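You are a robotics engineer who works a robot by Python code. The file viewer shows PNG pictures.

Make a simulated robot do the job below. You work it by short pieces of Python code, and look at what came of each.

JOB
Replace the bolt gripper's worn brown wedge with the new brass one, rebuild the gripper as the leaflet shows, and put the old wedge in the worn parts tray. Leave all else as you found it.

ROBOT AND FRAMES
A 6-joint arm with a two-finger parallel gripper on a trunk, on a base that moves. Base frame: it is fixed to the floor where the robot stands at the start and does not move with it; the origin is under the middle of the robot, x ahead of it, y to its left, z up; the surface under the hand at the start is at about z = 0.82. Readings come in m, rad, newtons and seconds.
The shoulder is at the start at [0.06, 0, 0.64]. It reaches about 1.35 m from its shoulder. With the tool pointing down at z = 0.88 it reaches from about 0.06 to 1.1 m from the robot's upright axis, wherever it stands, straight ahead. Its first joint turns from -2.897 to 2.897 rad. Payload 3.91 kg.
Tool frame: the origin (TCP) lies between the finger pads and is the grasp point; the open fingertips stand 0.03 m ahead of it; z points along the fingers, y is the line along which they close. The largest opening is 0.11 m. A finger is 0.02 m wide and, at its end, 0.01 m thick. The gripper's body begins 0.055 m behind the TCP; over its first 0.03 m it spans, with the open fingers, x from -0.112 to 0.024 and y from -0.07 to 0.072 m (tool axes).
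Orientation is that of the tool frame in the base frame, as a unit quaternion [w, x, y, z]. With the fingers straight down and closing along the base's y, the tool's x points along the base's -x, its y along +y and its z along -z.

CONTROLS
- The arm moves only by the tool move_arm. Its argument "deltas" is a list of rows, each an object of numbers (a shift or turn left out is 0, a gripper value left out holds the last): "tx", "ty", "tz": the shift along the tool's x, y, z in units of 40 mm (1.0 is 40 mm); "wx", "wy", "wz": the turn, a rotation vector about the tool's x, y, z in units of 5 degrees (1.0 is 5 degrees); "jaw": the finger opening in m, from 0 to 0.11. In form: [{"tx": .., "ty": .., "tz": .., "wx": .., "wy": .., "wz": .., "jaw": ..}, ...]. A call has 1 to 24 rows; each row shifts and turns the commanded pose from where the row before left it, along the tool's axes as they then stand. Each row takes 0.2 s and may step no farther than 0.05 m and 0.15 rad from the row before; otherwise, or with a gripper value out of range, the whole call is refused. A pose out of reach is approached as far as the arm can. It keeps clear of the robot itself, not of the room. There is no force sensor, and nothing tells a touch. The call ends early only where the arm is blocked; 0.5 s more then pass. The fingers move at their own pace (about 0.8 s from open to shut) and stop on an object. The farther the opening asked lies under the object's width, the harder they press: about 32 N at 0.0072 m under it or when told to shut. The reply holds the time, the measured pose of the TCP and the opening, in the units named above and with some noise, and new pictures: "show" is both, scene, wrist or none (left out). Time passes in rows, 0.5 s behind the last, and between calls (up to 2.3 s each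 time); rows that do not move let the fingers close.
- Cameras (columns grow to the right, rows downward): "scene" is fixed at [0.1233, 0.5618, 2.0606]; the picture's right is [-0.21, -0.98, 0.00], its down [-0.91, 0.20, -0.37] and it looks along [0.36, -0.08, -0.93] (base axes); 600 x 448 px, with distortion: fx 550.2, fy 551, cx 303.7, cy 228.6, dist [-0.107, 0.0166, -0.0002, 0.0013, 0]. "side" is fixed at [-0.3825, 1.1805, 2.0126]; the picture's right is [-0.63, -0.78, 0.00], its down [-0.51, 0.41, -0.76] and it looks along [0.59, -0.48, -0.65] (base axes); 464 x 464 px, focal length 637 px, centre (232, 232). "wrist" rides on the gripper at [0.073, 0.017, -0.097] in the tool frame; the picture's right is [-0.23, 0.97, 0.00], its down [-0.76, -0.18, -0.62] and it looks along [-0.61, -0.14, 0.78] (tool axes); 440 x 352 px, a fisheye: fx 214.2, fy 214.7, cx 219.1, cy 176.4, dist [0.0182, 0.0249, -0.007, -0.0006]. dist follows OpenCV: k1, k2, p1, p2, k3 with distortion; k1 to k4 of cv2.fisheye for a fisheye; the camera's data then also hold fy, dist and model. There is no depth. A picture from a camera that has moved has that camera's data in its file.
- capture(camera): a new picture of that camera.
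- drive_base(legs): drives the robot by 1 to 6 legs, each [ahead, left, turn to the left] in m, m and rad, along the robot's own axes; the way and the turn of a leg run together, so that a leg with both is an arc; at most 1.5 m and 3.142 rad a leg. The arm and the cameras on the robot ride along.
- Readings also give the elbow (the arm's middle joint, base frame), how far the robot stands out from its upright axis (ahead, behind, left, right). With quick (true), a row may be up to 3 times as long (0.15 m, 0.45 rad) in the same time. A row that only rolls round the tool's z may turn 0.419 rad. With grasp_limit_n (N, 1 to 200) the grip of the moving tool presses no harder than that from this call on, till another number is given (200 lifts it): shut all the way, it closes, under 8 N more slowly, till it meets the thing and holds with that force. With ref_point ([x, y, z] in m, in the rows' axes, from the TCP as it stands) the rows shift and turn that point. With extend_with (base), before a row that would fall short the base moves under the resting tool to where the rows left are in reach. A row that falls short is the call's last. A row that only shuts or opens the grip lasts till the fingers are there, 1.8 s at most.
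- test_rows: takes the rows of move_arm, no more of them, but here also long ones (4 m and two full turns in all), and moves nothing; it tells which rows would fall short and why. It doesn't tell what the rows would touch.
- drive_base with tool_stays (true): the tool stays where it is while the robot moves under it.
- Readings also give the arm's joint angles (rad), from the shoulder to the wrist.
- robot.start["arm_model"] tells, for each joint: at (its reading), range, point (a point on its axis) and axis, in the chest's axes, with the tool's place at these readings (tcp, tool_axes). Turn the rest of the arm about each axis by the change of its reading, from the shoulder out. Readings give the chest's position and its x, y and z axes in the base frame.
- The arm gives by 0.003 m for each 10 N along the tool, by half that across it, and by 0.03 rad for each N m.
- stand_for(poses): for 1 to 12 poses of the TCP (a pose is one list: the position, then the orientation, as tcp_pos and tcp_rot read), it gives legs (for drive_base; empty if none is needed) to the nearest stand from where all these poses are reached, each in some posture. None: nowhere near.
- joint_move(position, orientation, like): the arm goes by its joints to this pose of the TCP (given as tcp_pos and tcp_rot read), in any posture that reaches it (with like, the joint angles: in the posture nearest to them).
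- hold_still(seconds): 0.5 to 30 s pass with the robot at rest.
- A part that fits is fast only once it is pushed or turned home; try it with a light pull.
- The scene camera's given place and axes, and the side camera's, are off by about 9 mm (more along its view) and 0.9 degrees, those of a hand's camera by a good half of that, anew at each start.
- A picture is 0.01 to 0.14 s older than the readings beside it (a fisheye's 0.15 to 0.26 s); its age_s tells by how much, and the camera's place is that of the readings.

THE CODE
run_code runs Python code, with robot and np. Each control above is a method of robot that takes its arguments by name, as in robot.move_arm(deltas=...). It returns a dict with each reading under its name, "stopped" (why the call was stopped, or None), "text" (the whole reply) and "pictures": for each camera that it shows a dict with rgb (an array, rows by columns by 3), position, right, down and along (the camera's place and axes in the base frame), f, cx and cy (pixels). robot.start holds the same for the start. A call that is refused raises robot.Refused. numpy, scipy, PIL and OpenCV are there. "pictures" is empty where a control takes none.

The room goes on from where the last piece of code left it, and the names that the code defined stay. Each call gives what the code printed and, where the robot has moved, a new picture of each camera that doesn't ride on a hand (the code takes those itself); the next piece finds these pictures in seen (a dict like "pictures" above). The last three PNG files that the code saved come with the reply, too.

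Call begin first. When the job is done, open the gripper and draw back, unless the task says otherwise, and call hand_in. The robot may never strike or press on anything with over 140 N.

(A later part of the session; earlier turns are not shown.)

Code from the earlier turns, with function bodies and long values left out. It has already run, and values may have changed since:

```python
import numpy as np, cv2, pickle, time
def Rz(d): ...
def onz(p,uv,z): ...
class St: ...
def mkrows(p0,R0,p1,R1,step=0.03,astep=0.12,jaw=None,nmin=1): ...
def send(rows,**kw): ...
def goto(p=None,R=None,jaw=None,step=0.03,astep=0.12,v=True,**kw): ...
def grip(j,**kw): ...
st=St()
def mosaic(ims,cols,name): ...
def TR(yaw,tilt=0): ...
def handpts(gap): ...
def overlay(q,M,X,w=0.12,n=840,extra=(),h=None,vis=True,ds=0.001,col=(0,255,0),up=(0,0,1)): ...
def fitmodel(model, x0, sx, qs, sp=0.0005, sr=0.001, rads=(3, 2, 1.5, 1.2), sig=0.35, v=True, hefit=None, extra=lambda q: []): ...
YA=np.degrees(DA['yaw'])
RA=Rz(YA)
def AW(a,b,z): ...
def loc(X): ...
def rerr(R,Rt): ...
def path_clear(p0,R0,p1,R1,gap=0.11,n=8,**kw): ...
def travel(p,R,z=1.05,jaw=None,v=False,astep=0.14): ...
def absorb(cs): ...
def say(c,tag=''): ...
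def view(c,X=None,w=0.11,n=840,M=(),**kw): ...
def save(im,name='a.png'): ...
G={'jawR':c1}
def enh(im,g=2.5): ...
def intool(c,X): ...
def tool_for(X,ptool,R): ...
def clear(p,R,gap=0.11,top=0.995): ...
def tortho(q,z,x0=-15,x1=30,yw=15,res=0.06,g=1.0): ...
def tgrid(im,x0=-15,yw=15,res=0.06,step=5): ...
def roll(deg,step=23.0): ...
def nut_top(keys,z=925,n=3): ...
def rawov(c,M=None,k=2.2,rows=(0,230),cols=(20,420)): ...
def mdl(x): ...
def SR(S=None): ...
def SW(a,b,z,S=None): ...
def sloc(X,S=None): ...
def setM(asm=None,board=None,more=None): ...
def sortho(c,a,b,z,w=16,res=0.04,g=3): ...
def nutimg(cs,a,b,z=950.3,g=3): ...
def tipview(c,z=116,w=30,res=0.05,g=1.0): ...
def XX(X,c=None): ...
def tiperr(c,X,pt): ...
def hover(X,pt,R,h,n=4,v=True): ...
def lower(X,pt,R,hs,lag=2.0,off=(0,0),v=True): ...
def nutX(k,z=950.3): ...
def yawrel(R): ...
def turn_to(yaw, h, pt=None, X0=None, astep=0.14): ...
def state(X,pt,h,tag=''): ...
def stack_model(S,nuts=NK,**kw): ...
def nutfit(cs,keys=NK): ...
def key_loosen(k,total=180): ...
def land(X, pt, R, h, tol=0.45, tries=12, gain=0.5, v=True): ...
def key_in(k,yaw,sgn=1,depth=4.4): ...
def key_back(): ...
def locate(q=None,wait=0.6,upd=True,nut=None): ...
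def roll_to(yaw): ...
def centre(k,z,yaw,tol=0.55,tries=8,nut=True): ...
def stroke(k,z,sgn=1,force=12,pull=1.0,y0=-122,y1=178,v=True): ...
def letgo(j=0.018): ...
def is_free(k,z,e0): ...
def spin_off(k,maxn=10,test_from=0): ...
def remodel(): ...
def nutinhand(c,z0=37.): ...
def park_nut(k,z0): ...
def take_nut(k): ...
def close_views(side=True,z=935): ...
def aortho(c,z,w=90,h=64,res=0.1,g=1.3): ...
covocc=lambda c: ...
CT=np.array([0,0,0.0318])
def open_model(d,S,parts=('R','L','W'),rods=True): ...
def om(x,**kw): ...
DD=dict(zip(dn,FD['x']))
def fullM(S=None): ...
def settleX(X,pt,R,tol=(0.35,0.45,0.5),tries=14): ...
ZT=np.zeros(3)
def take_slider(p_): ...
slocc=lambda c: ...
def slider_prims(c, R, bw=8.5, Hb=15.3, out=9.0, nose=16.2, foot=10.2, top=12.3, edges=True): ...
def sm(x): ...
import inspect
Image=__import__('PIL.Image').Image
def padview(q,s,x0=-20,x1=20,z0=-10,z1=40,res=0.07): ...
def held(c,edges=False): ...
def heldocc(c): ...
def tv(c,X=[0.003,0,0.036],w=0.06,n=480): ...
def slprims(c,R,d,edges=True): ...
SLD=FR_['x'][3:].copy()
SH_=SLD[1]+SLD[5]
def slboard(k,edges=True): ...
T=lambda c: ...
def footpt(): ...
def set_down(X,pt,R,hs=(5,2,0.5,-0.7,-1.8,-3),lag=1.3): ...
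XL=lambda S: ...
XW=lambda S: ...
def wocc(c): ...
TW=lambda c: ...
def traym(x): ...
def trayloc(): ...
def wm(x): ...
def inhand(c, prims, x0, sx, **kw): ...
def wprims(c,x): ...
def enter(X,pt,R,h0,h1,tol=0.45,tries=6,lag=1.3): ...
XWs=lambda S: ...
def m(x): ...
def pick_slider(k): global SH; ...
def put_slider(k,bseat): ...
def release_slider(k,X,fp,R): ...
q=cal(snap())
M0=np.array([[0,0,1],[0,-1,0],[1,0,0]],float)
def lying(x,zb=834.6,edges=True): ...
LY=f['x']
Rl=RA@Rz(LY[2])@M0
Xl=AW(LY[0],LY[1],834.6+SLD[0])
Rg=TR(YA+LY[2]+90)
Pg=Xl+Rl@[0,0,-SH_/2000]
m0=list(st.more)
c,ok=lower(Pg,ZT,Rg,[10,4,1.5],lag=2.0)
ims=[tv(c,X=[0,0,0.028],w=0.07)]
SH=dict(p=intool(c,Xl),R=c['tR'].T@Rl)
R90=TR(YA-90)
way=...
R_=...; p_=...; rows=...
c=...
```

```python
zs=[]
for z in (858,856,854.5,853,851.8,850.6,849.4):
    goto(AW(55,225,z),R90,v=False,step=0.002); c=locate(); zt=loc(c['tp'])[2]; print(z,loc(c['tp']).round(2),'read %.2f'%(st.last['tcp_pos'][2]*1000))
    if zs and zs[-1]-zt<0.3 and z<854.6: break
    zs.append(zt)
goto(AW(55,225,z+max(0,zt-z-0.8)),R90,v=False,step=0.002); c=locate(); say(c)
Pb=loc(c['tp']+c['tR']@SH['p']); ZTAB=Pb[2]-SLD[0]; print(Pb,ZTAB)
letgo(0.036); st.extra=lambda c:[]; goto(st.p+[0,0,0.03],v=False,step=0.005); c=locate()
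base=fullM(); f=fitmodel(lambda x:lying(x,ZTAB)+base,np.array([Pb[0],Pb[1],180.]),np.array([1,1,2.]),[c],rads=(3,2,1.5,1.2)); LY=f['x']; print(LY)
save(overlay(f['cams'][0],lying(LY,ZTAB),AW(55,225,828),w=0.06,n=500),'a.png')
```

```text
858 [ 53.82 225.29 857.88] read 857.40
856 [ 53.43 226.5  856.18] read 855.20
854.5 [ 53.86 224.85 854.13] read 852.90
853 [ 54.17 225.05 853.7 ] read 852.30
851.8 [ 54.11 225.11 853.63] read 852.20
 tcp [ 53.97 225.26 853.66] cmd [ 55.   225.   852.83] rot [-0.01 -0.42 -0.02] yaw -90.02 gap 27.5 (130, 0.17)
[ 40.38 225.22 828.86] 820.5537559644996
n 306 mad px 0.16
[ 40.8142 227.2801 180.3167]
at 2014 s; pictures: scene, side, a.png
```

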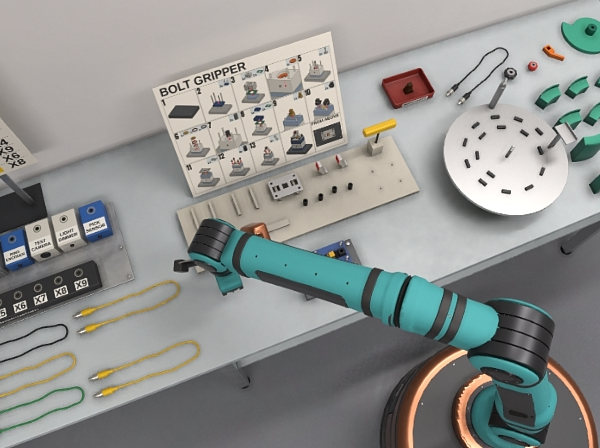

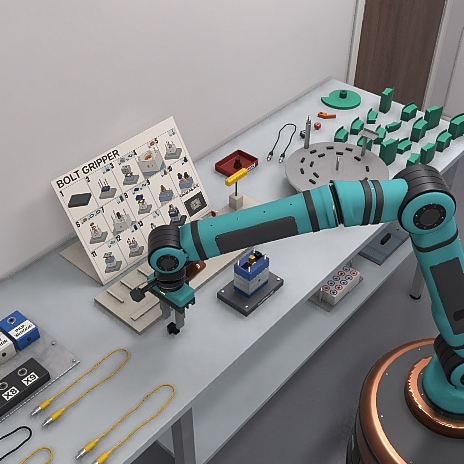

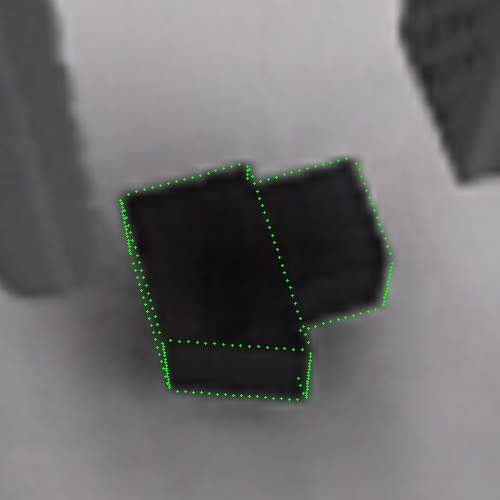

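```python
Rl=RA@Rz(LY[2])@M0; Xl=AW(LY[0],LY[1],ZTAB+SLD[0])
Rt50=TR(YA+LY[2]-180,50); d_=Rt50[:,2]
Mtip=Xl+Rl@np.array([10.2-SLD[0],0,-5.5])/1000; Pg=Mtip-d_*0.0303; print(loc(Mtip),loc(Pg))
m0=list(st.more); setM(more=m0+lying(LY,ZTAB))
P0=AW(45,227,930); rows=mkrows(st.p,st.R,P0,st.R,step=1,astep=3)+mkrows(P0,st.R,P0,TR(YA),step=1,astep=3)+mkrows(P0,TR(YA),Pg-d_*0.04+[0,0,0.02],Rt50,step=1,astep=3)+mkrows(Pg-d_*0.04+[0,0,0.02],Rt50,Pg,Rt50,step=1,astep=3)
print(robot.test_rows(deltas=rows)['text'])
goto(P0,v=False); goto(P0,TR(YA),v=False,jaw=0.024); goto(Pg-d_*0.04+[0,0,0.02],Rt50,v=False,astep=0.1); c=locate(); say(c); absorb([c]); print(st.last['elbow'])
goto(Pg-d_*0.022,Rt50,v=False,step=0.01); c=locate(); say(c); print(c['fit'])
mosaic([overlay(c,lying(LY,ZTAB),Xl,w=0.07,n=600)],1,'a.png')
```

```text
[ 46.31 227.31 830.75] [ 23.1  227.18 850.23]
every row is in reach
 tcp [-10.38 228.54 896.26] cmd [ -7.54 227.01 895.94] rot [ 0.54 -0.46 -0.1 ] yaw -0.43 gap 24.6 (740, 0.18)
[0.1055, 0.1157, 1.2206]
 tcp [  6.56 224.83 863.86] cmd [  6.25 227.09 864.37] rot [-0.56  0.12  0.04] yaw 1.02 gap 24.6 (589, 0.15)
(589, 0.15, array([-0.27,  0.04, -0.01]), array([0.35, 0.2 , 0.12]))
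at 2023 s; pictures: scene, side, a.png
```

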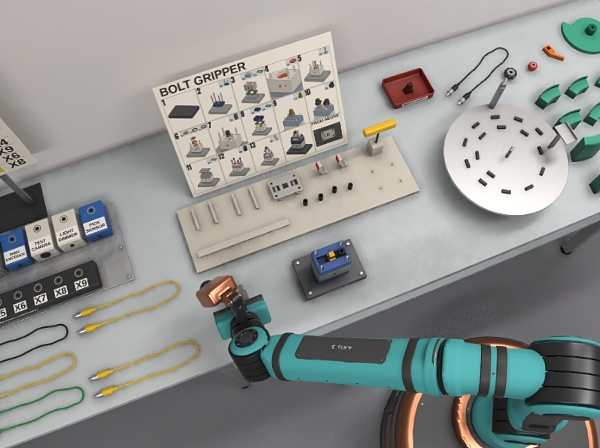

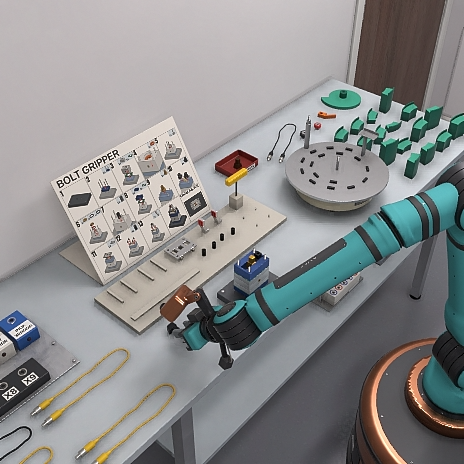

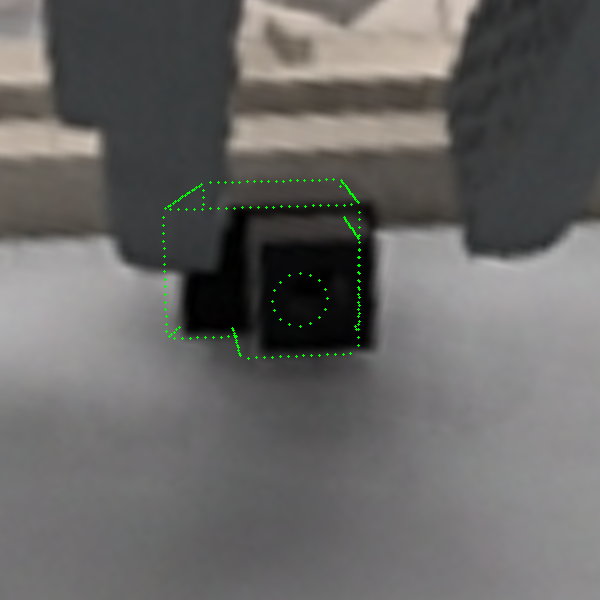

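```python
setM(more=m0); base=fullM(); c1=locate(st.c)
goto(st.p+RA@[0,-0.012,0.012],v=False,step=0.008); c2=locate()
goto(st.p+RA@[0,0.020,0.012],v=False,step=0.008); c3=locate()
f=fitmodel(lambda x:lying(x,x[3])+base,np.array([40.4,225.2,180.,ZTAB]),np.array([1,2,2.,0.7]),[c1,c2,c3],rads=(4,3,2,1.5,1.2)); print(f['x']); LY=f['x'][:3]; ZT2=f['x'][3]
mosaic([overlay(c,lying(LY,ZT2),Xl,w=0.06,n=500) for c in f['cams']],3,'a.png')
```

```text
n 1968 mad px 0.13
[ 41.1718 225.0437 181.3616 821.0184]
at 2027 s; pictures: scene, side, a.png
```

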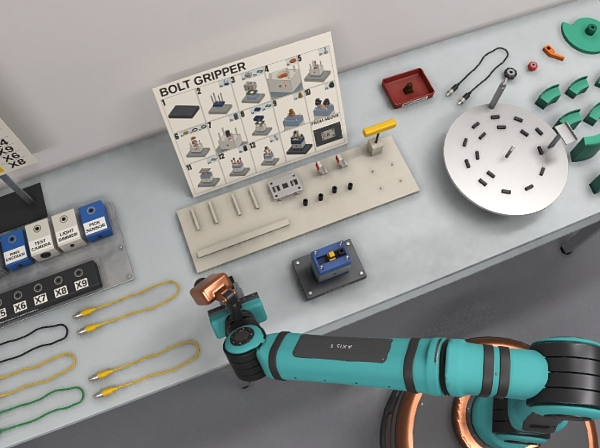

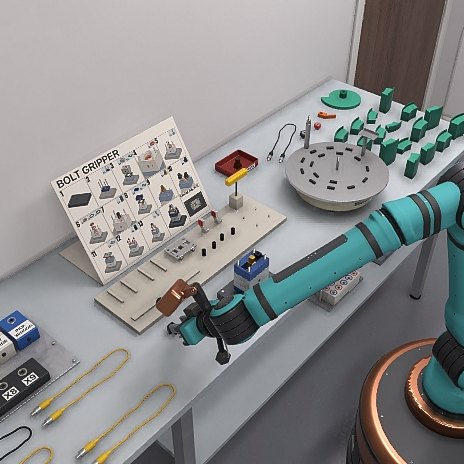

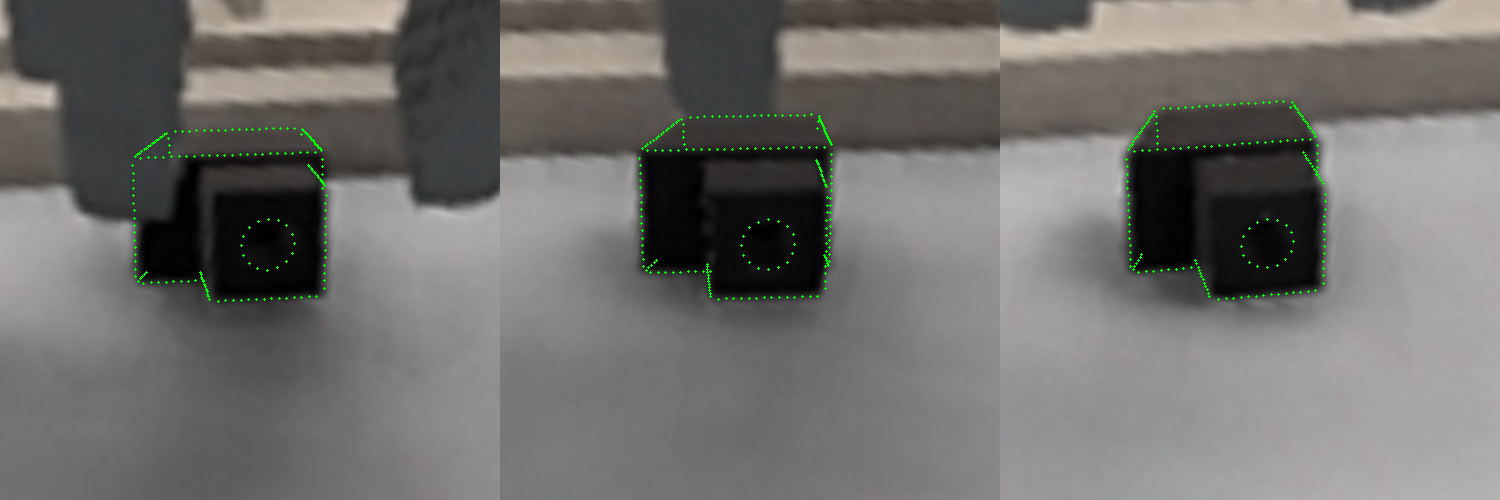

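```python
Rl=RA@Rz(LY[2]-0.5)@M0; Xl=AW(LY[0],LY[1],ZT2+SLD[0])
Rt50=TR(YA+LY[2]-0.5-180,50); d_=Rt50[:,2]
Mtip=Xl+Rl@np.array([10.2-SLD[0],0,-5.4])/1000; Pg=Mtip-d_*0.0303-Rt50[:,1]*0.0003
setM(more=m0+lying(LY,ZT2))
goto(Pg-d_*0.022,Rt50,v=False,step=0.008); c=locate(); absorb([c])
for h in (14,9,5,2.5,0):
    P=Pg-d_*h/1000; goto(P,Rt50,v=False,step=0.003); c=locate(); e=(c['tp']-P)@Rt50*1000; print(h,'err tool',e.round(2),np.round(RA.T@rerr(c['tR'],Rt50),2))
    if h>0: st.p=st.p+Rt50@(e*0.4)/1000
ims=[tv(c,X=[0,0,0.028],w=0.06,n=600)]
mosaic(ims+[overlay(c,lying(LY,ZT2),Xl,w=0.06,n=600)],2,'a.png')
```

```text
14 err tool [ 1.24  0.13 -0.2 ] [ 0.28 -0.03 -0.08]
9 err tool [ 1.74  0.46 -0.69] [ 0.3  -0.06  0.  ]
5 err tool [ 0.92  0.11 -0.34] [ 0.29 -0.03 -0.04]
2.5 err tool [ 0.99  0.56 -0.3 ] [ 0.32 -0.08 -0.03]
0 err tool [-0.02  0.36  0.79] [ 0.3  -0.04 -0.03]
at 2036 s; pictures: scene, side, a.png
```

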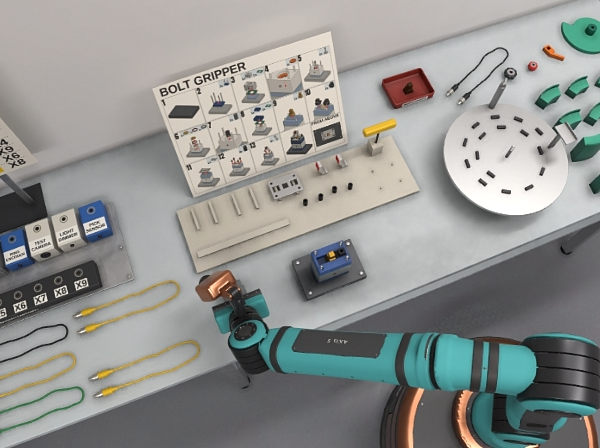

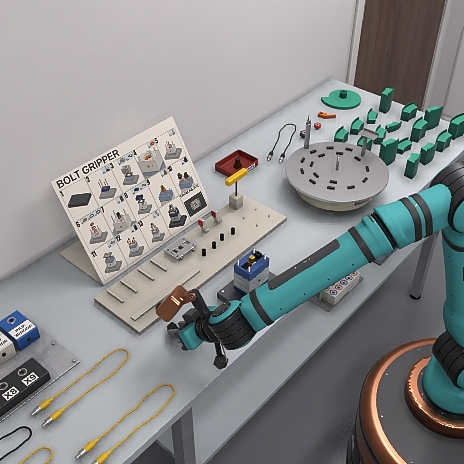

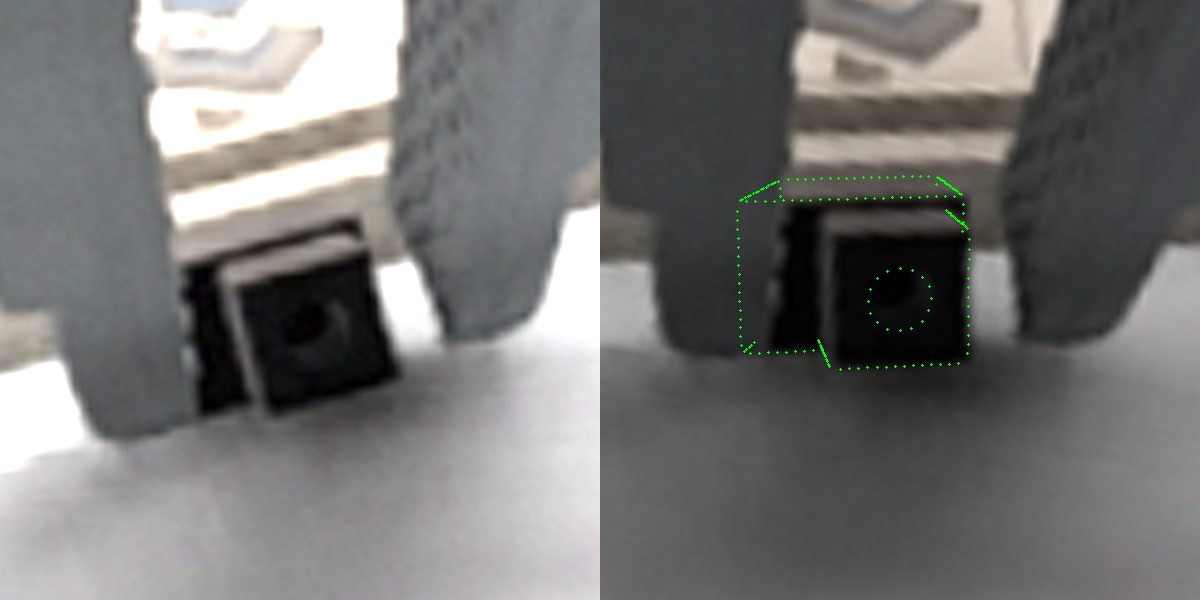

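```python
grip(0.0,grasp_limit_n=25); c=locate(); say(c,'closed'); G['slL_tilt']=c
SH=dict(p=intool(c,Xl),R=c['tR'].T@Rl); SH['p'][1]=0.0003; print(SH['p']*1000, np.round(SH['R'],3)); setM(more=m0); st.extra=heldocc
TT_=lambda c:tv(c,X=[0,0,0.034],w=0.06); ims=[TT_(c)]
goto(st.p+[0,0,0.006],v=False,step=0.002); c=locate(); say(c,'up'); ims.append(TT_(c))
com=SH['p']+SH['R']@np.array([0,0.002,-0.017]); Cm=AW(35,225,ZTAB+28)
Rfin=RA@Rz(180)@SH['R'].T; print(np.round(RA.T@Rfin,2))
way=[(tool_for(Cm+RA@[0.02,0,-0.008],com,Rt50),Rt50)]+[(tool_for(Cm,com,R),R) for R in (TR(YA,25),TR(YA),TR(YA+60),TR(YA+120),TR(YA+180),TR(YA+180,-20))]+[(tool_for(AW(15,225,ZTAB+24),com,Rfin),Rfin)]
p_,R_=st.p,st.R; rows=[]
for P,R in way:
    H=handpts(0.014)@R.T+P; on=np.array([loc(h)[0]>-112 for h in H[::3]])
    print(loc(P).round(0),{k:v for k,v in path_clear(p_,R_,P,R,0.014,n=8).items() if k in('asm','leaf')},'min z over table %.1f'%(H[::3][on][:,2].min()*1000)); rows+=mkrows(p_,R_,P,R,step=1,astep=3); p_,R_=P,R
print(robot.test_rows(deltas=rows)['text']); mosaic(ims,2,'a.png')
```

```text
grip cmd [0.4672 0.6372 0.8507] err mm [-0.79  0.31 -0.19] deg [0.22 0.13 0.07] gap 0.0133 t 2036.5
closed tcp [ 24.04 224.34 850.7 ] cmd [ 23.37 224.48 850.69] rot [ 0.17  0.02 -0.01] yaw 0.65 gap 13.3 (461, 0.17)
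[ 5.3422  0.3    26.8721] [[-0.766  0.002  0.643]
 [ 0.003  1.    -0.   ]
 [-0.643  0.002 -0.766]]
up tcp [ 23.88 225.28 856.98] cmd [ 23.37 224.48 856.69] rot [ 0.18  0.11 -0.01] yaw 0.63 gap 13.3 (520, 0.18)
[[ 0.77 -0.    0.64]
 [-0.   -1.   -0.  ]
 [ 0.64 -0.   -0.77]]
[ 21. 222. 862.] {'asm': 0.108, 'leaf': 0.238} min z over table 838.0
[ 13. 223. 882.] {'asm': 0.108, 'leaf': 0.225} min z over table 852.6
[ 29. 223. 888.] {'asm': 0.11, 'leaf': 0.156} min z over table 858.4
[ 34. 219. 888.] {'asm': 0.1, 'leaf': 0.154} min z over table 858.4
[ 40. 221. 888.] {'asm': 0.08, 'leaf': 0.207} min z over table 858.4
[ 41. 227. 888.] {'asm': 0.083, 'leaf': 0.204} min z over table 858.4
[ 27. 227. 888.] {'asm': 0.104, 'leaf': 0.204} min z over table 857.7
[ -6. 227. 879.] {'asm': 0.105, 'leaf': 0.247} min z over table 851.9
every row is in reach
at 2039 s; pictures: scene, side, a.png
```

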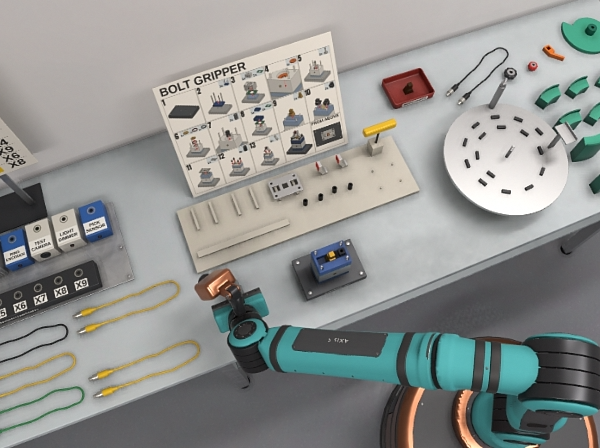

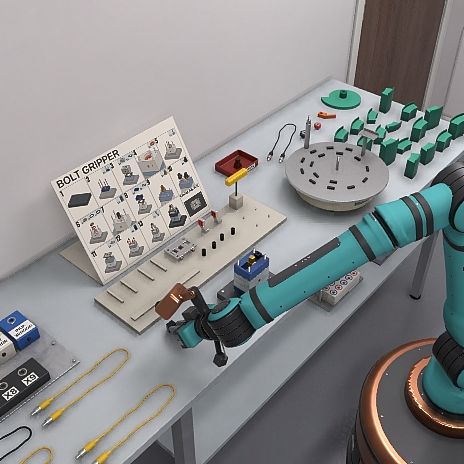

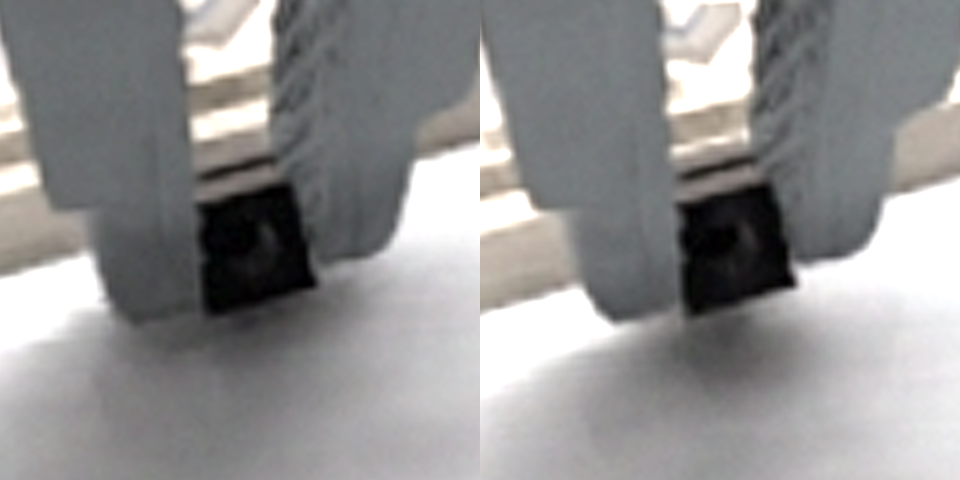

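```python
ims=[]
for i,(P,R) in enumerate(way):
    goto(P,R,v=False,step=0.008,astep=0.07); g=st.last['finger_gap']; assert g>0.012 and not st.last['stopped'],(i,g)
    if i in(2,5,7): c=locate(); say(c); print(c['fit']); ims.append(TT_(c))
mosaic(ims,3,'a.png'); Image.fromarray(c['rgb']).resize((880,704),Image.BICUBIC).save('b.png')
```

```text
tcp [ 29.37 222.91 889.49] cmd [ 29.41 222.7  888.45] rot [ 0.21 -0.12 -0.04] yaw -0.04 gap 13.3 (121, 0.08)
(121, 0.08, array([-0.79, -0.36,  1.25]), array([0.18, 0.4 , 0.23]))
 tcp [ 43.36 227.49 889.52] cmd [ 40.59 227.3  888.45] rot [ 0.01 -0.19 -0.06] yaw 179.94 gap 13.2 (186, 0.1)
(186, 0.1, array([0.82, 0.17, 0.06]), array([0.07, 0.24, 0.39]))
 tcp [ -4.45 228.45 880.45] cmd [ -6.37 227.36 878.7 ] rot [ 0.22 -0.17  0.  ] yaw 179.64 gap 13.2 (402, 0.11)
(402, 0.11, array([-0.22, -0.34,  1.18]), array([0.16, 0.23, 0.26]))
at 2058 s; pictures: scene, side, a.png, b.png
```

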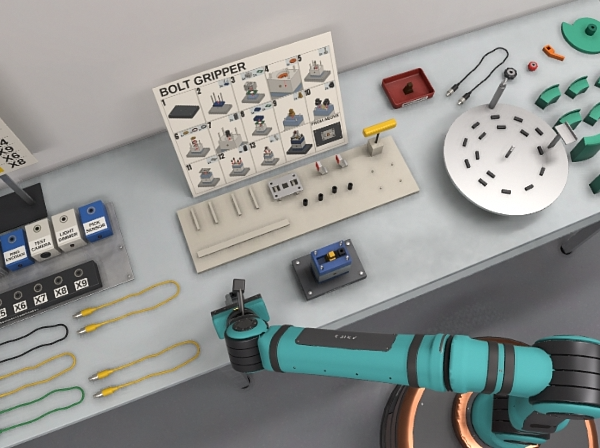

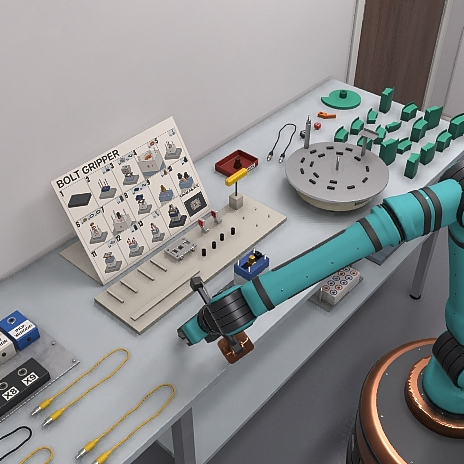

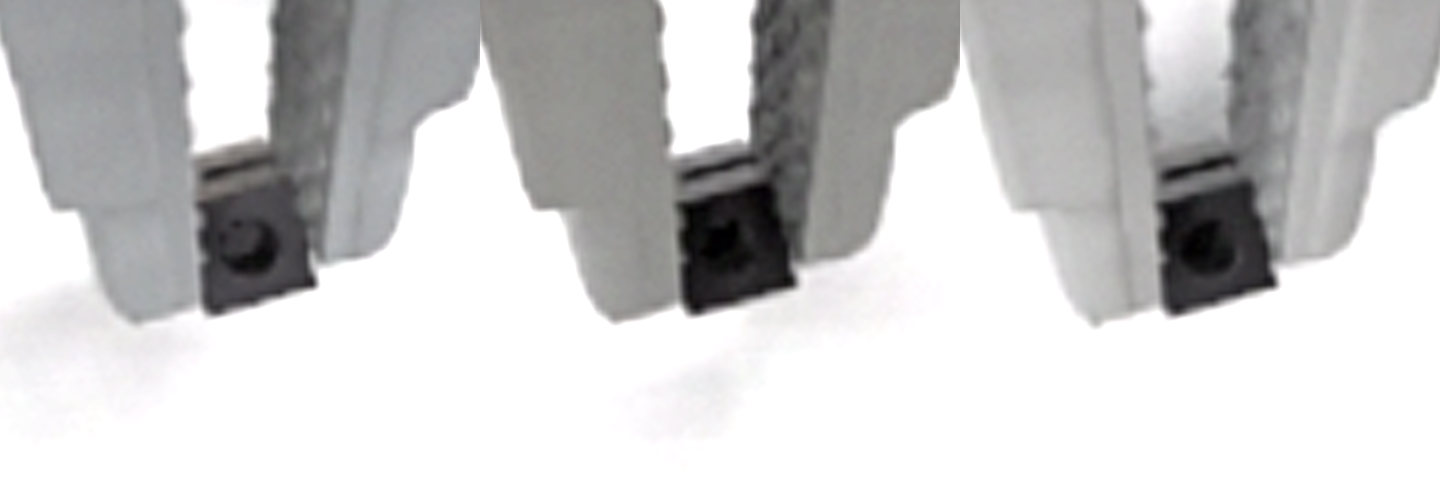

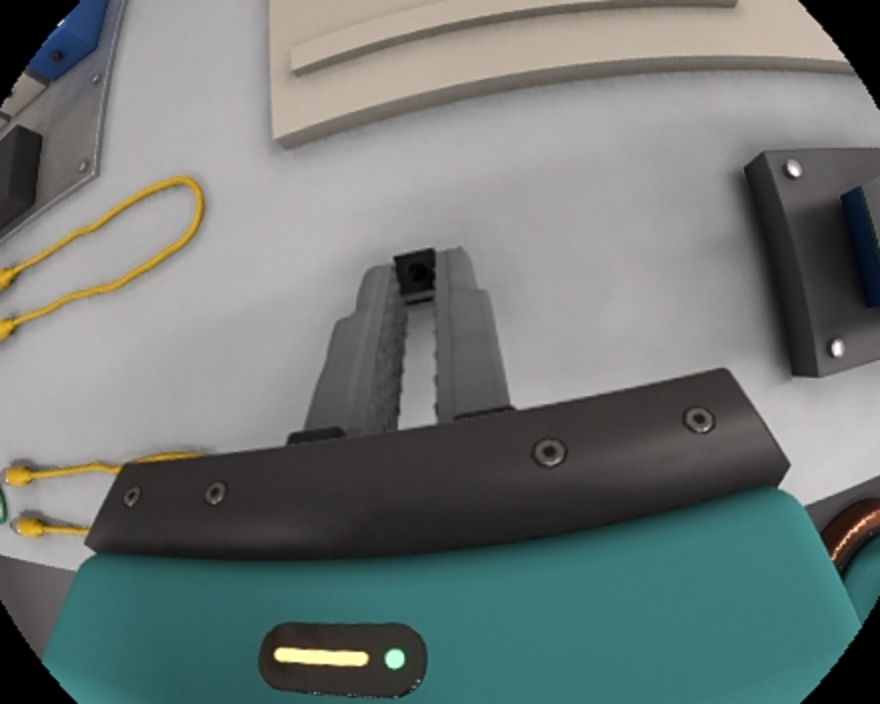

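```python
absorb([c]); Xp=AW(17,227,ZTAB); fp=footpt(); zs=[]
for h in (8,4,2,0.7,-0.6,-1.9,-3.2):
    goto(tool_for(Xp,fp,Rfin)+[0,0,h/1000],Rfin,v=False,step=0.002); c=locate(); e=tiperr(c,Xp,fp); rz=st.last['tcp_pos'][2]*1000; print(h,e.round(2),'read %.2f'%rz,np.round(RA.T@rerr(c['tR'],Rfin),2))
    if zs and zs[-1]-rz<0.35 and h<0: break
    zs.append(rz)
goto(st.p+[0,0,max(0,e[2]-h-0.6)/1000],v=False,step=0.002); c=locate(); Pb=loc(c['tp']+c['tR']@SH['p']); print(Pb)
letgo(0.024); st.extra=lambda c:[]; goto(st.p-Rfin[:,2]*0.006+[0,0,0.006],v=False,step=0.003); goto(st.p+[0,0,0.03],v=False,step=0.008); c1=locate()
goto(AW(20,225,920),TR(YA+180),v=False,jaw=0.06); goto(AW(20,225,905),TR(YA+90),v=False); c2=locate(); goto(AW(20,225,905),TR(YA),v=False); c3=locate(); goto(AW(20,222,905),R90,v=False); c4=locate()
base=fullM()
f=fitmodel(lambda y:slprims(AW(y[0],y[1],y[3]+SH_),RA@Rz(y[2]),SLD)+base,np.array([Pb[0],Pb[1],180,ZTAB]),np.array([1.5,1.5,2,0.5]),[c1,c2,c3,c4],rads=(4,3,2,1.5,1.2)); UP=f['x']; print(UP,(f['d'][:,:3]*1000).round(1))
mosaic([overlay(c,slprims(AW(UP[0],UP[1],UP[3]+SH_),RA@Rz(UP[2]),SLD),AW(UP[0],UP[1],835),w=0.06,n=450) for c in f['cams']],4,'a.png')
```

```text
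8 [ 0.87 -0.37  7.77] read 871.70 [ 0.2  -0.28  0.02]
4 [ 0.92 -1.57  3.53] read 866.30 [ 0.25 -0.18  0.05]
2 [ 0.94 -1.19  1.44] read 864.40 [ 0.2  -0.26  0.  ]
0.7 [ 0.11 -1.41  1.52] read 864.90 [ 0.23 -0.29  0.05]
-0.6 [ 0.06 -1.22  1.32] read 864.80 [ 0.19 -0.41  0.02]
[ 16.95 226.14 849.05]
n 1899 mad px 0.11
[ 16.8134 226.1488 179.2221 820.4755] [[-0.2 -0.1  0.2]
 [ 0.  -0.2  0. ]
 [ 0.2 -0.5  0. ]
 [-0.1  0.   0.2]]
at 2082 s; pictures: scene, side, a.png
```

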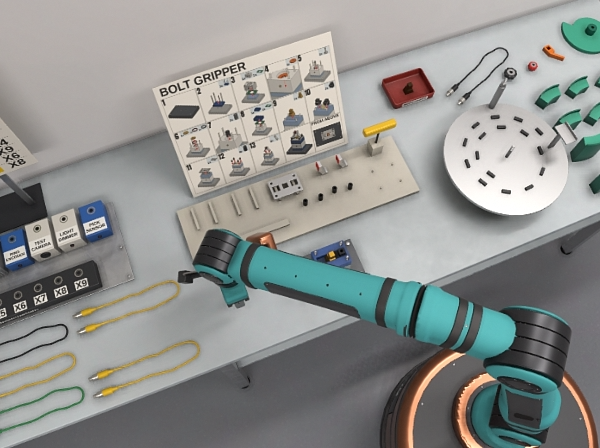

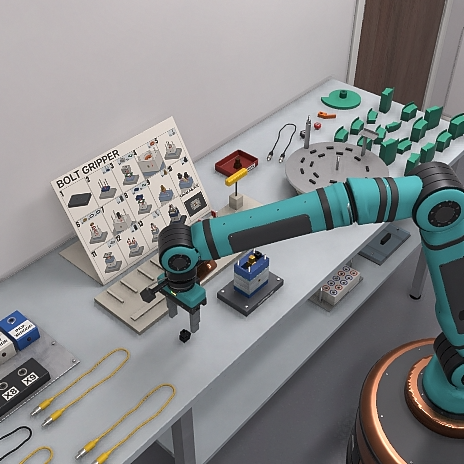

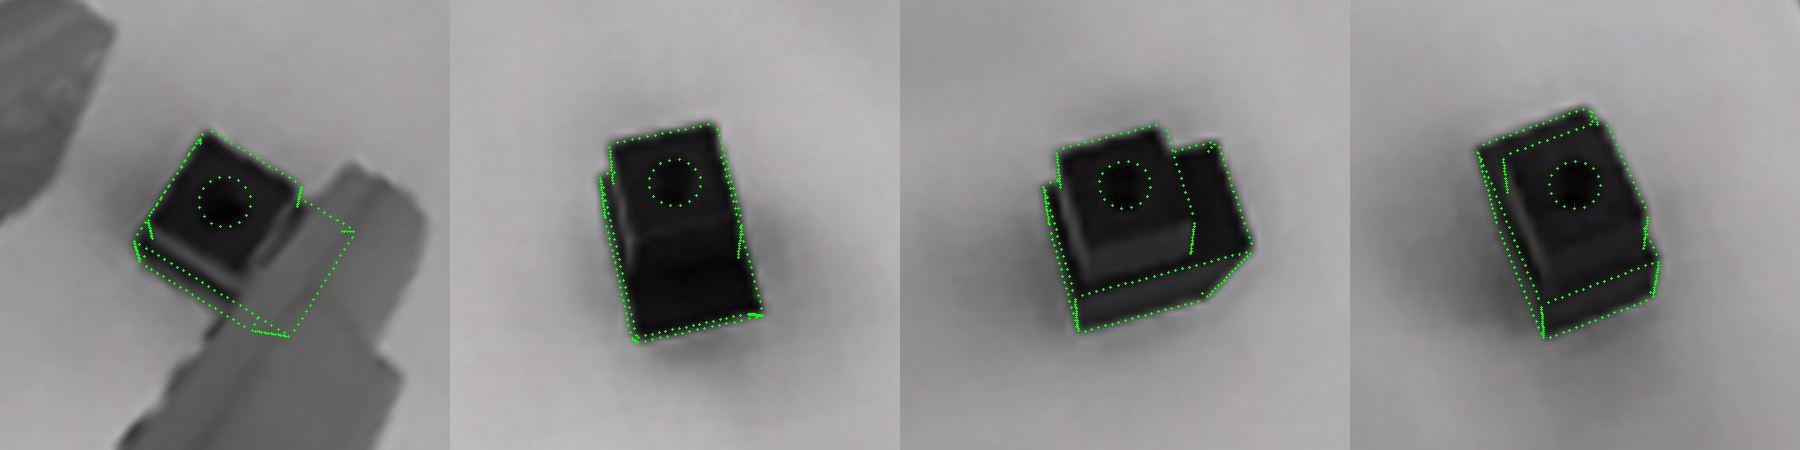

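```python
Rs=RA@Rz(UP[2]); Xg=AW(UP[0],UP[1],UP[3]+SH_); Rg=TR(YA+UP[2]+90-360); SPk=np.array([0.0003,0.0003,0.0230])
m0=list(st.more); setM(more=m0+slprims(Xg,Rs,SLD)); st.extra=lambda c:[]
send([{'jaw':0.021}]); c=hover(Xg,SPk,Rg,14,2); c,ok=lower(Xg,SPk,Rg,[6,2],lag=1.9); assert ok; c=settleX(Xg,SPk,Rg,tol=(0.6,0.5,0.4))
grip(0.0,grasp_limit_n=22); c=locate(); say(c,'closed'); G['slL_c']=c
SH=dict(p=intool(c,Xg),R=c['tR'].T@Rs); print('SH',SH['p']*1000); setM(more=m0); st.extra=heldocc; ims=[TT_(c)]
P0=st.p.copy()
for d in ((0,0,3),(0,0,6),(10,0,6),(20,0,6),(20,0,12)):
    goto(P0+RA@np.array(d)/1000,v=False,step=0.005); assert st.last['finger_gap']>0.012
c=locate(); say(c); ims.append(TT_(c))
def sp(c,y): return slprims(c['tp']+c['tR']@(y[:3]/1000),c['tR']@SH['R'],SLD)
f=inhand(c,sp,SH['p']*1000,np.array([1,1,0.01])); print('in hand',f['x'].round(2),f['n']); SH['p']=f['x']/1000
mosaic(ims+[overlay(c,sp(c,f['x']),c['tp']+c['tR']@[0.0,0,0.034],w=0.06,n=480)],3,'a.png')
```

```text
hover mean [-1.09  0.51 -0.32] sd [0.11 0.44 0.2 ] rot [-0.07 -0.07 -0.35] 297 [0.08 0.12 0.14] S [-0.34 -1.07  0.41]
h 6 tip [ 0.45 -1.31  6.97] lag 1.0 rot [-0.08 -0.05 -0.24] gap 21.2 S [-0.34 -1.07  0.41]
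h 2 tip [-0.43 -1.01  3.07] lag 1.1 rot [-0.11 -0.03 -0.37] gap 21.2 S [-0.34 -1.07  0.41]
settle(5) [-0.32 -0.01  0.28] rot [-0.04 -0.07 -0.34] S [-0.34 -1.07  0.41]
grip cmd [0.4601 0.6374 0.8713] err mm [-0.47 -1.   -0.53] deg [-0.16 -0.01 -0.31] gap 0.0136 t 2098.3
closed tcp [ 16.58 225.85 871.73] cmd [ 16.38 225.85 871.33] rot [-0.11  0.06 -0.29] yaw -91.07 gap 13.6 (274, 0.14)
SH [ 0.3484  0.2479 23.5178]
 tcp [ 36.68 226.76 882.73] cmd [ 36.38 225.85 883.33] rot [-0.11  0.08 -0.29] yaw -91.06 gap 13.6 (196, 0.19)
in hand [ 0.42  0.24 23.52] 56
at 2103 s; pictures: scene, side, a.png
```

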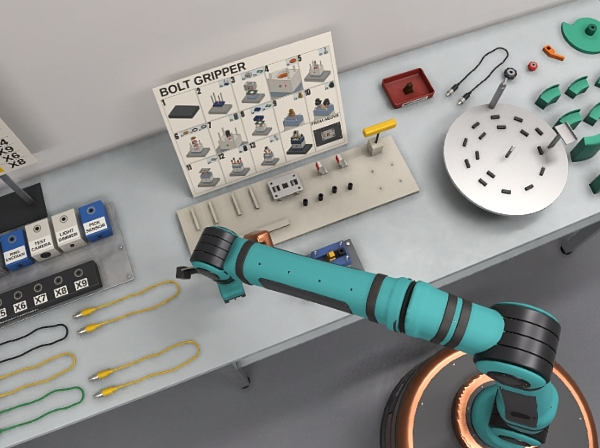

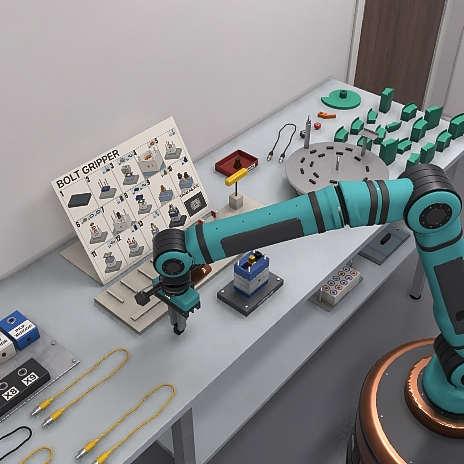

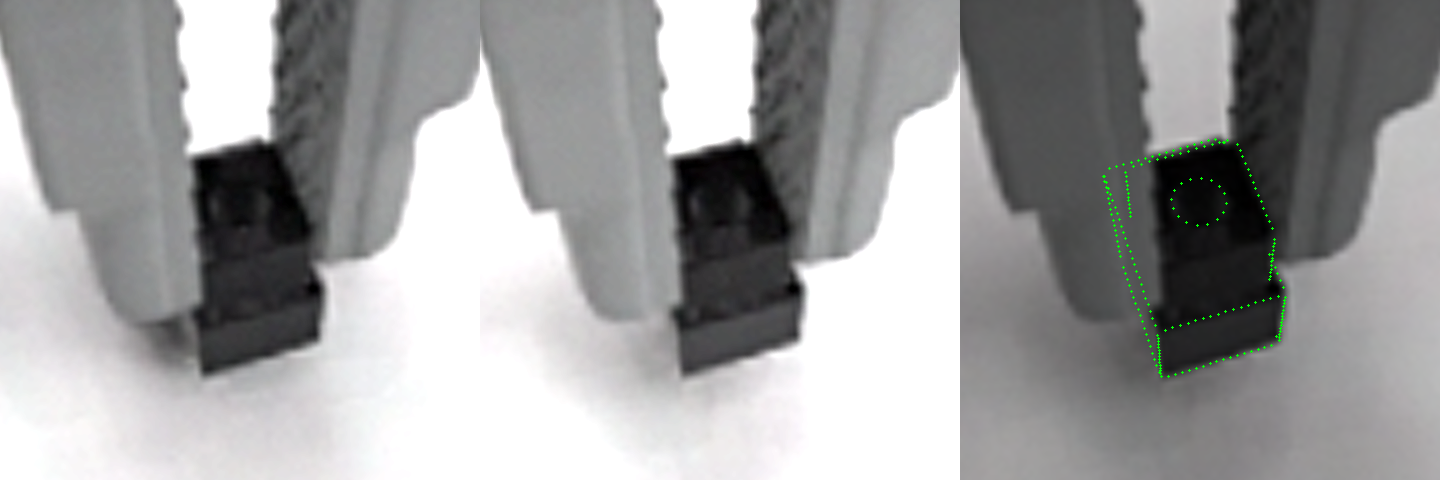

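```python
SH['R']=Rg.T@Rs; fp=footpt(); R_=SR()@Rz(180)@SH['R'].T; X_=lambda S:SW(0,22.9,911.05,S)
wayp=[AW(36,195,915),AW(25,85,990),AW(0,60,997),np.r_[tool_for(X_(st.S),fp,R_)[:2],0.997]]; p_=st.p
for P in wayp: print(path_clear(p_,R_,P,R_,0.014)['asm']); p_=P
for P in wayp:
    goto(P,R_,v=False,step=0.010); assert st.last['finger_gap']>0.012
c=locate(); say(c); absorb([c]); R_=SR()@Rz(180)@SH['R'].T
c=hover(X_,fp,R_,21,2); ims=[TT_(c)]
c,ok=enter(X_,fp,R_,17.3,13.8,tol=0.5); ims.append(TT_(c)); print(ok, 'finger tips z',loc(c['tp'])[2]-30.3)
mosaic(ims,2,'a.png')
```

```text
0.018
0.018
0.02
0.016
 tcp [ -1.49  21.01 998.28] cmd [ -0.74  21.4  997.  ] rot [-0.34 -0.09 -0.17] yaw -89.76 gap 13.6 (633, 0.18)
hover mean [-0.36  0.37  0.51] sd [0.34 0.23 0.08] rot [ 0.07 -0.23  0.06] 562 [0.08 0.15 0.15] S [-0.29 -1.3   0.14]
land(2) [-0.23 -0.4  -0.62]
h 13.8 tip [ 0.38 -0.34 13.39] lag -0.4 rot [ 0.16 -0.18  0.04] gap 13.6 S [-0.21 -1.38  0.28]
True finger tips z 945.3900000000001
at 2117 s; pictures: scene, side, a.png
```

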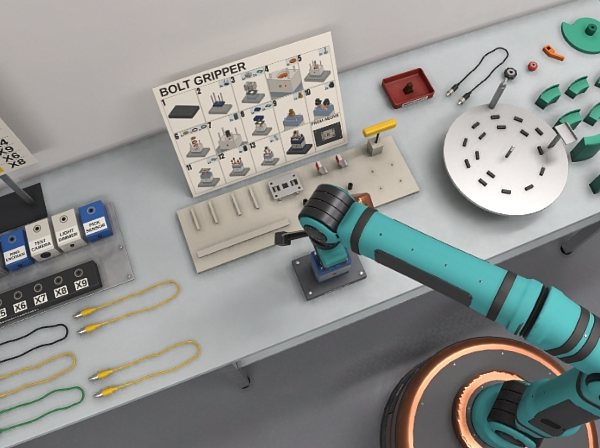

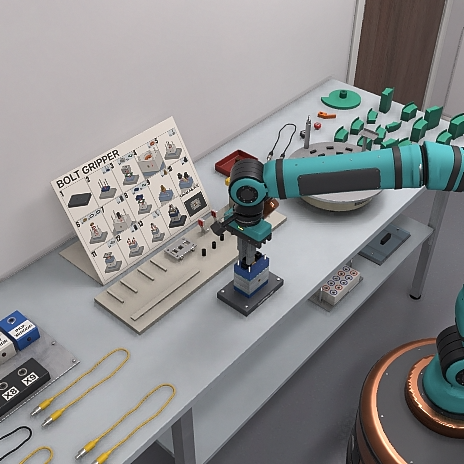

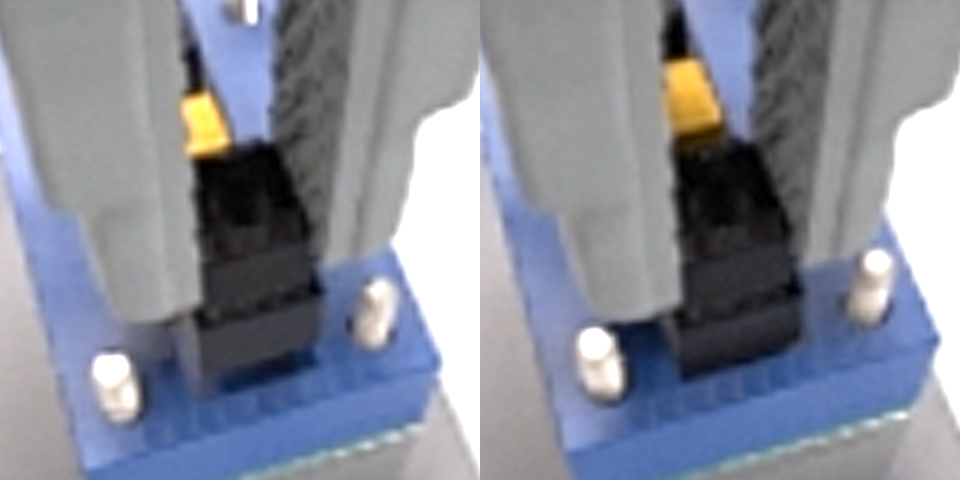

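```python
X_=lambda S:SW(0,23.3,911.05,S); st.X0=X_(st.S)
for i in range(6):
    goto(tool_for(st.X0,fp,R_)+[0,0,0.012],R_,v=False,step=0.002)
    c,ok=lower(X_,fp,R_,[10],lag=1.5); e=tiperr(c,X_,fp)
    if ok and abs(e[0])<0.5 and abs(e[1])<0.45: break
    st.p=st.p+RA@(e*[0.4,0.4,0])/1000
print('tips',loc(c['tp'])[2]-30.3); assert ok
send([{'jaw':0.0}],grasp_limit_n=4); letgo(0.0175); st.extra=lambda c:[]; c=locate(); say(c); ims=[TT_(c)]
DD['Lsa'],DD['Lsb']=e[0],23.3+e[1]; st.parts.append('L'); remodel()
goto(st.p+[0,0,0.015],v=False,step=0.004); send([{'jaw':0.06}],grasp_limit_n=200); c1=locate(); goto(st.p+R_@[-0.03,0.01,0],v=False); c2=locate()
def m(x):
    d=dict(DD); d.update({'Lsa':x[3],'Lsb':x[4],'bz':x[5]}); return open_model(d,x[:3],st.parts)+st.BM
f=fitmodel(m,np.r_[st.S,DD['Lsa'],DD['Lsb'],938.75],np.array([.5,.5,1,1,1,1.]),[c1,c2],rads=(3,2,1.5,1.2)); print(f['x'].round(2))
mosaic(ims+[enh(view(c2,X=AW(0,0,930),w=0.09,n=480),1.6),overlay(c1,m(f['x']),AW(0,10,930),w=0.08,n=480)],3,'a.png')
```

```text
h 10 tip [-0.33  0.06 10.19] lag 0.2 rot [ 0.14 -0.29  0.02] gap 13.6 S [-0.31 -1.38  0.34]
tips 942.2
 tcp [ -0.49  21.02 971.92] cmd [ -0.57  21.5  972.31] rot [0.2  0.23 0.  ] yaw -89.77 gap 17.9 (566, 0.21)
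n 1770 mad px 0.18
[ -0.44  -1.18   0.29  -0.14  23.23 938.68]
at 2125 s; pictures: scene, side, a.png
```

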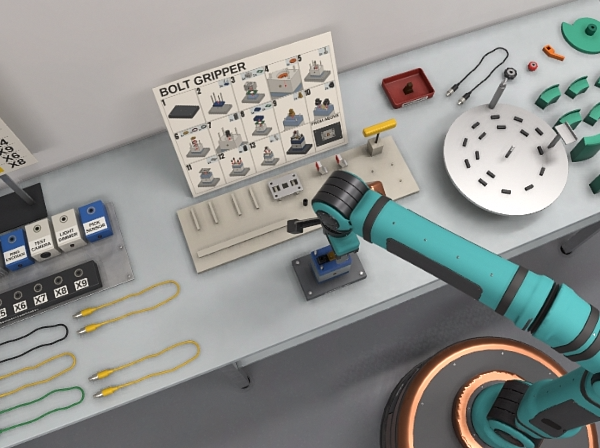

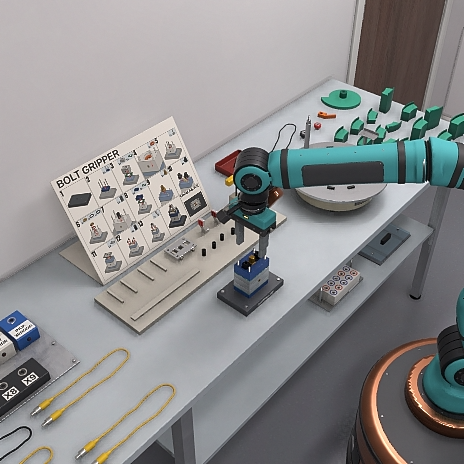

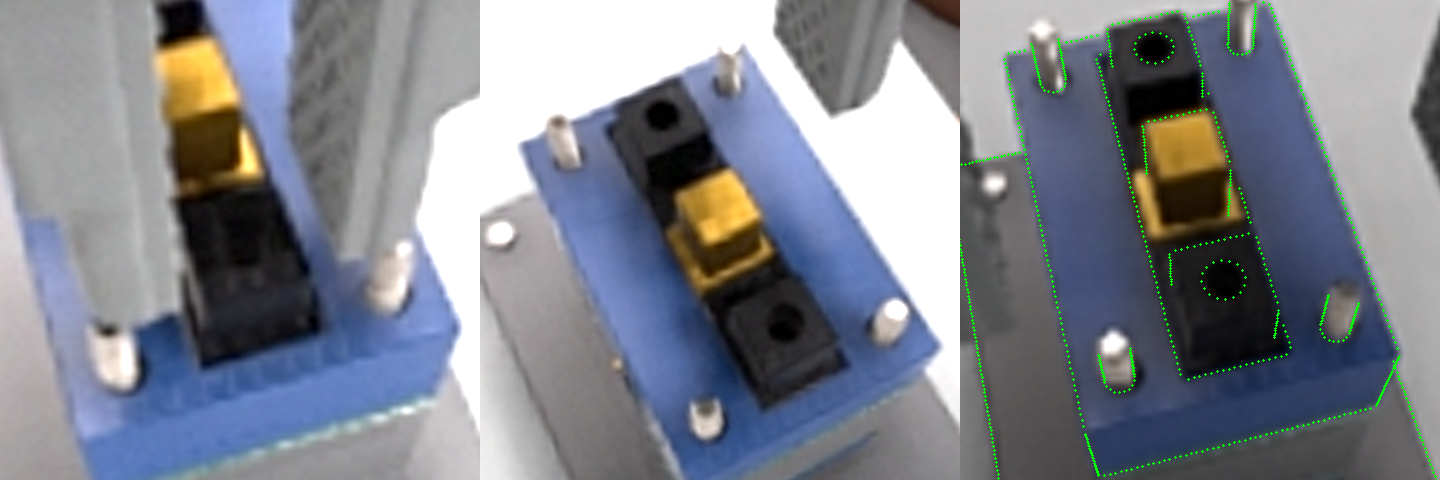

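```python
DD['Lsa'],DD['Lsb']=f['x'][3:5]; st.S=f['x'][:3]; remodel()
CV=close_views(side=True)
keys=['Ra','Rb','Ry','Rsa','Rsb','Lsa','Lsb','Wa','Wb','Wy','bz','wz']
def m(x):
    d=dict(DD); d.update(zip(keys,x[3:])); return open_model(d,x[:3],st.parts)+st.BM
f=fitmodel(m,np.r_[st.S,[DD[k] for k in keys]],np.ones(15)*0.7,CV,rads=(3,2,1.5,1.2)); print(f['x'][:3].round(2),dict(zip(keys,f['x'][3:].round(2).tolist())))
DD.update(zip(keys,f['x'][3:])); st.S=f['x'][:3]; remodel()
mosaic([enh(view(c,X=AW(0,0,925),w=0.11,n=600),1.4) for c in (CV[0],CV[3],CV[6],CV[7])],2,'a.png')
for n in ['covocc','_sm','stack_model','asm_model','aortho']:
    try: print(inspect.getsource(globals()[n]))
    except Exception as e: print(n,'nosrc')
print(CT, loc(G['cover']['tp']),G['cover']['S'],yawrel(G['cover']['tR']), loc(G['cover_park']['tp']),yawrel(G['cover_park']['tR']))
```

```text
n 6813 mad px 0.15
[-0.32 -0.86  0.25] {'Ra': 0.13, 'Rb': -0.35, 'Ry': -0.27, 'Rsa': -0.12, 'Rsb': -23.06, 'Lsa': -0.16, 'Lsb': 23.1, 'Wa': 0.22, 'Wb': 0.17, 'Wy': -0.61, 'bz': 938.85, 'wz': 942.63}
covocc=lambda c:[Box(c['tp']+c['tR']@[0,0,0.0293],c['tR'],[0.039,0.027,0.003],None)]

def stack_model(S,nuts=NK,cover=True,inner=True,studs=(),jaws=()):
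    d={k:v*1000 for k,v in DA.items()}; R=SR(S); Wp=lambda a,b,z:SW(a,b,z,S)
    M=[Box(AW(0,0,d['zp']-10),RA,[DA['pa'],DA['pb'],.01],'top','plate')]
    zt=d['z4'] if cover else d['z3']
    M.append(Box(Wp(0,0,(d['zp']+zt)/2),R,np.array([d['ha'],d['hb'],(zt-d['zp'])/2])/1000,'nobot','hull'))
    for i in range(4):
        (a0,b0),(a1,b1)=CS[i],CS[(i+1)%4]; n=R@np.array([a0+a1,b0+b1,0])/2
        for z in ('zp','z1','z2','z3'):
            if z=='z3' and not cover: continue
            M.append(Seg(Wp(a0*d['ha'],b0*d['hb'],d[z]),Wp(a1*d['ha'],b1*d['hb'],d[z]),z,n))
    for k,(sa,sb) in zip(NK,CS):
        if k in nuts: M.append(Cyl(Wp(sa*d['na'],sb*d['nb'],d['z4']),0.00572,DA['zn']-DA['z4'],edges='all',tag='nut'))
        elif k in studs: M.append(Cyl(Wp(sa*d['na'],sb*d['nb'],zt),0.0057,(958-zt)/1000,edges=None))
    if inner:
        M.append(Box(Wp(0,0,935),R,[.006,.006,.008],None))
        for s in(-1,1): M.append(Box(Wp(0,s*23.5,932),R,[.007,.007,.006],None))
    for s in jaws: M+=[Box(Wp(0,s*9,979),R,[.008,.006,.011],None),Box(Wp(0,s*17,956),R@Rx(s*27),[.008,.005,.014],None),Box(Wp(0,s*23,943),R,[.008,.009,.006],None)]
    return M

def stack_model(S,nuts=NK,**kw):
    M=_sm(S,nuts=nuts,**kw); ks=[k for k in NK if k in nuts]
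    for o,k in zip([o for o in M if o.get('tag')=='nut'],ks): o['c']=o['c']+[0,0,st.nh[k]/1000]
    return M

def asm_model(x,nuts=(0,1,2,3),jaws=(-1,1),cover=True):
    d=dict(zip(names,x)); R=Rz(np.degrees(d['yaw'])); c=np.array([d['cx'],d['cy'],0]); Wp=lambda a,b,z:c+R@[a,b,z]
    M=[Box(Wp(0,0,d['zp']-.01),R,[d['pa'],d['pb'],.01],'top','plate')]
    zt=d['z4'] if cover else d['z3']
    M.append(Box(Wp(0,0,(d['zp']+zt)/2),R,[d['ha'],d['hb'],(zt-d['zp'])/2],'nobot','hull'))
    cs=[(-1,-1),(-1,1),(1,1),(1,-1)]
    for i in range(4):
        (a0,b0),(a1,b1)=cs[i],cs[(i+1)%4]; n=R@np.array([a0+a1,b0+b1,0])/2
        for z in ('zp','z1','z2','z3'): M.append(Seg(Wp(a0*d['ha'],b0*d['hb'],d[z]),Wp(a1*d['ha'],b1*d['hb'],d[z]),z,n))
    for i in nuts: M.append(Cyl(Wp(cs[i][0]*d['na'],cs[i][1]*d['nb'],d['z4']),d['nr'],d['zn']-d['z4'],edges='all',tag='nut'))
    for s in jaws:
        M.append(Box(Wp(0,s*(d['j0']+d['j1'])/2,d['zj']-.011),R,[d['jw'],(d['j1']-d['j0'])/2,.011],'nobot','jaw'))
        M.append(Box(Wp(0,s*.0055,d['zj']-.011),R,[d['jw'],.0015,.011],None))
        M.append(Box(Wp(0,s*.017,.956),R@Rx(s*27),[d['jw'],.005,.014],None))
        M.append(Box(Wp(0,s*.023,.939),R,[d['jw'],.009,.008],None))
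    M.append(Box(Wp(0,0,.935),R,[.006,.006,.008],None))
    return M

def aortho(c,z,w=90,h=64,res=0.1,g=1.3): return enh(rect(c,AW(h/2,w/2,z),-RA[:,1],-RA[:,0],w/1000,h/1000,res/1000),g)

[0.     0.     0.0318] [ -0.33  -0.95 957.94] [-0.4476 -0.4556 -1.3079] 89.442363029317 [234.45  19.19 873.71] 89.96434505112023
at 2161 s; pictures: scene, side, a.png
```

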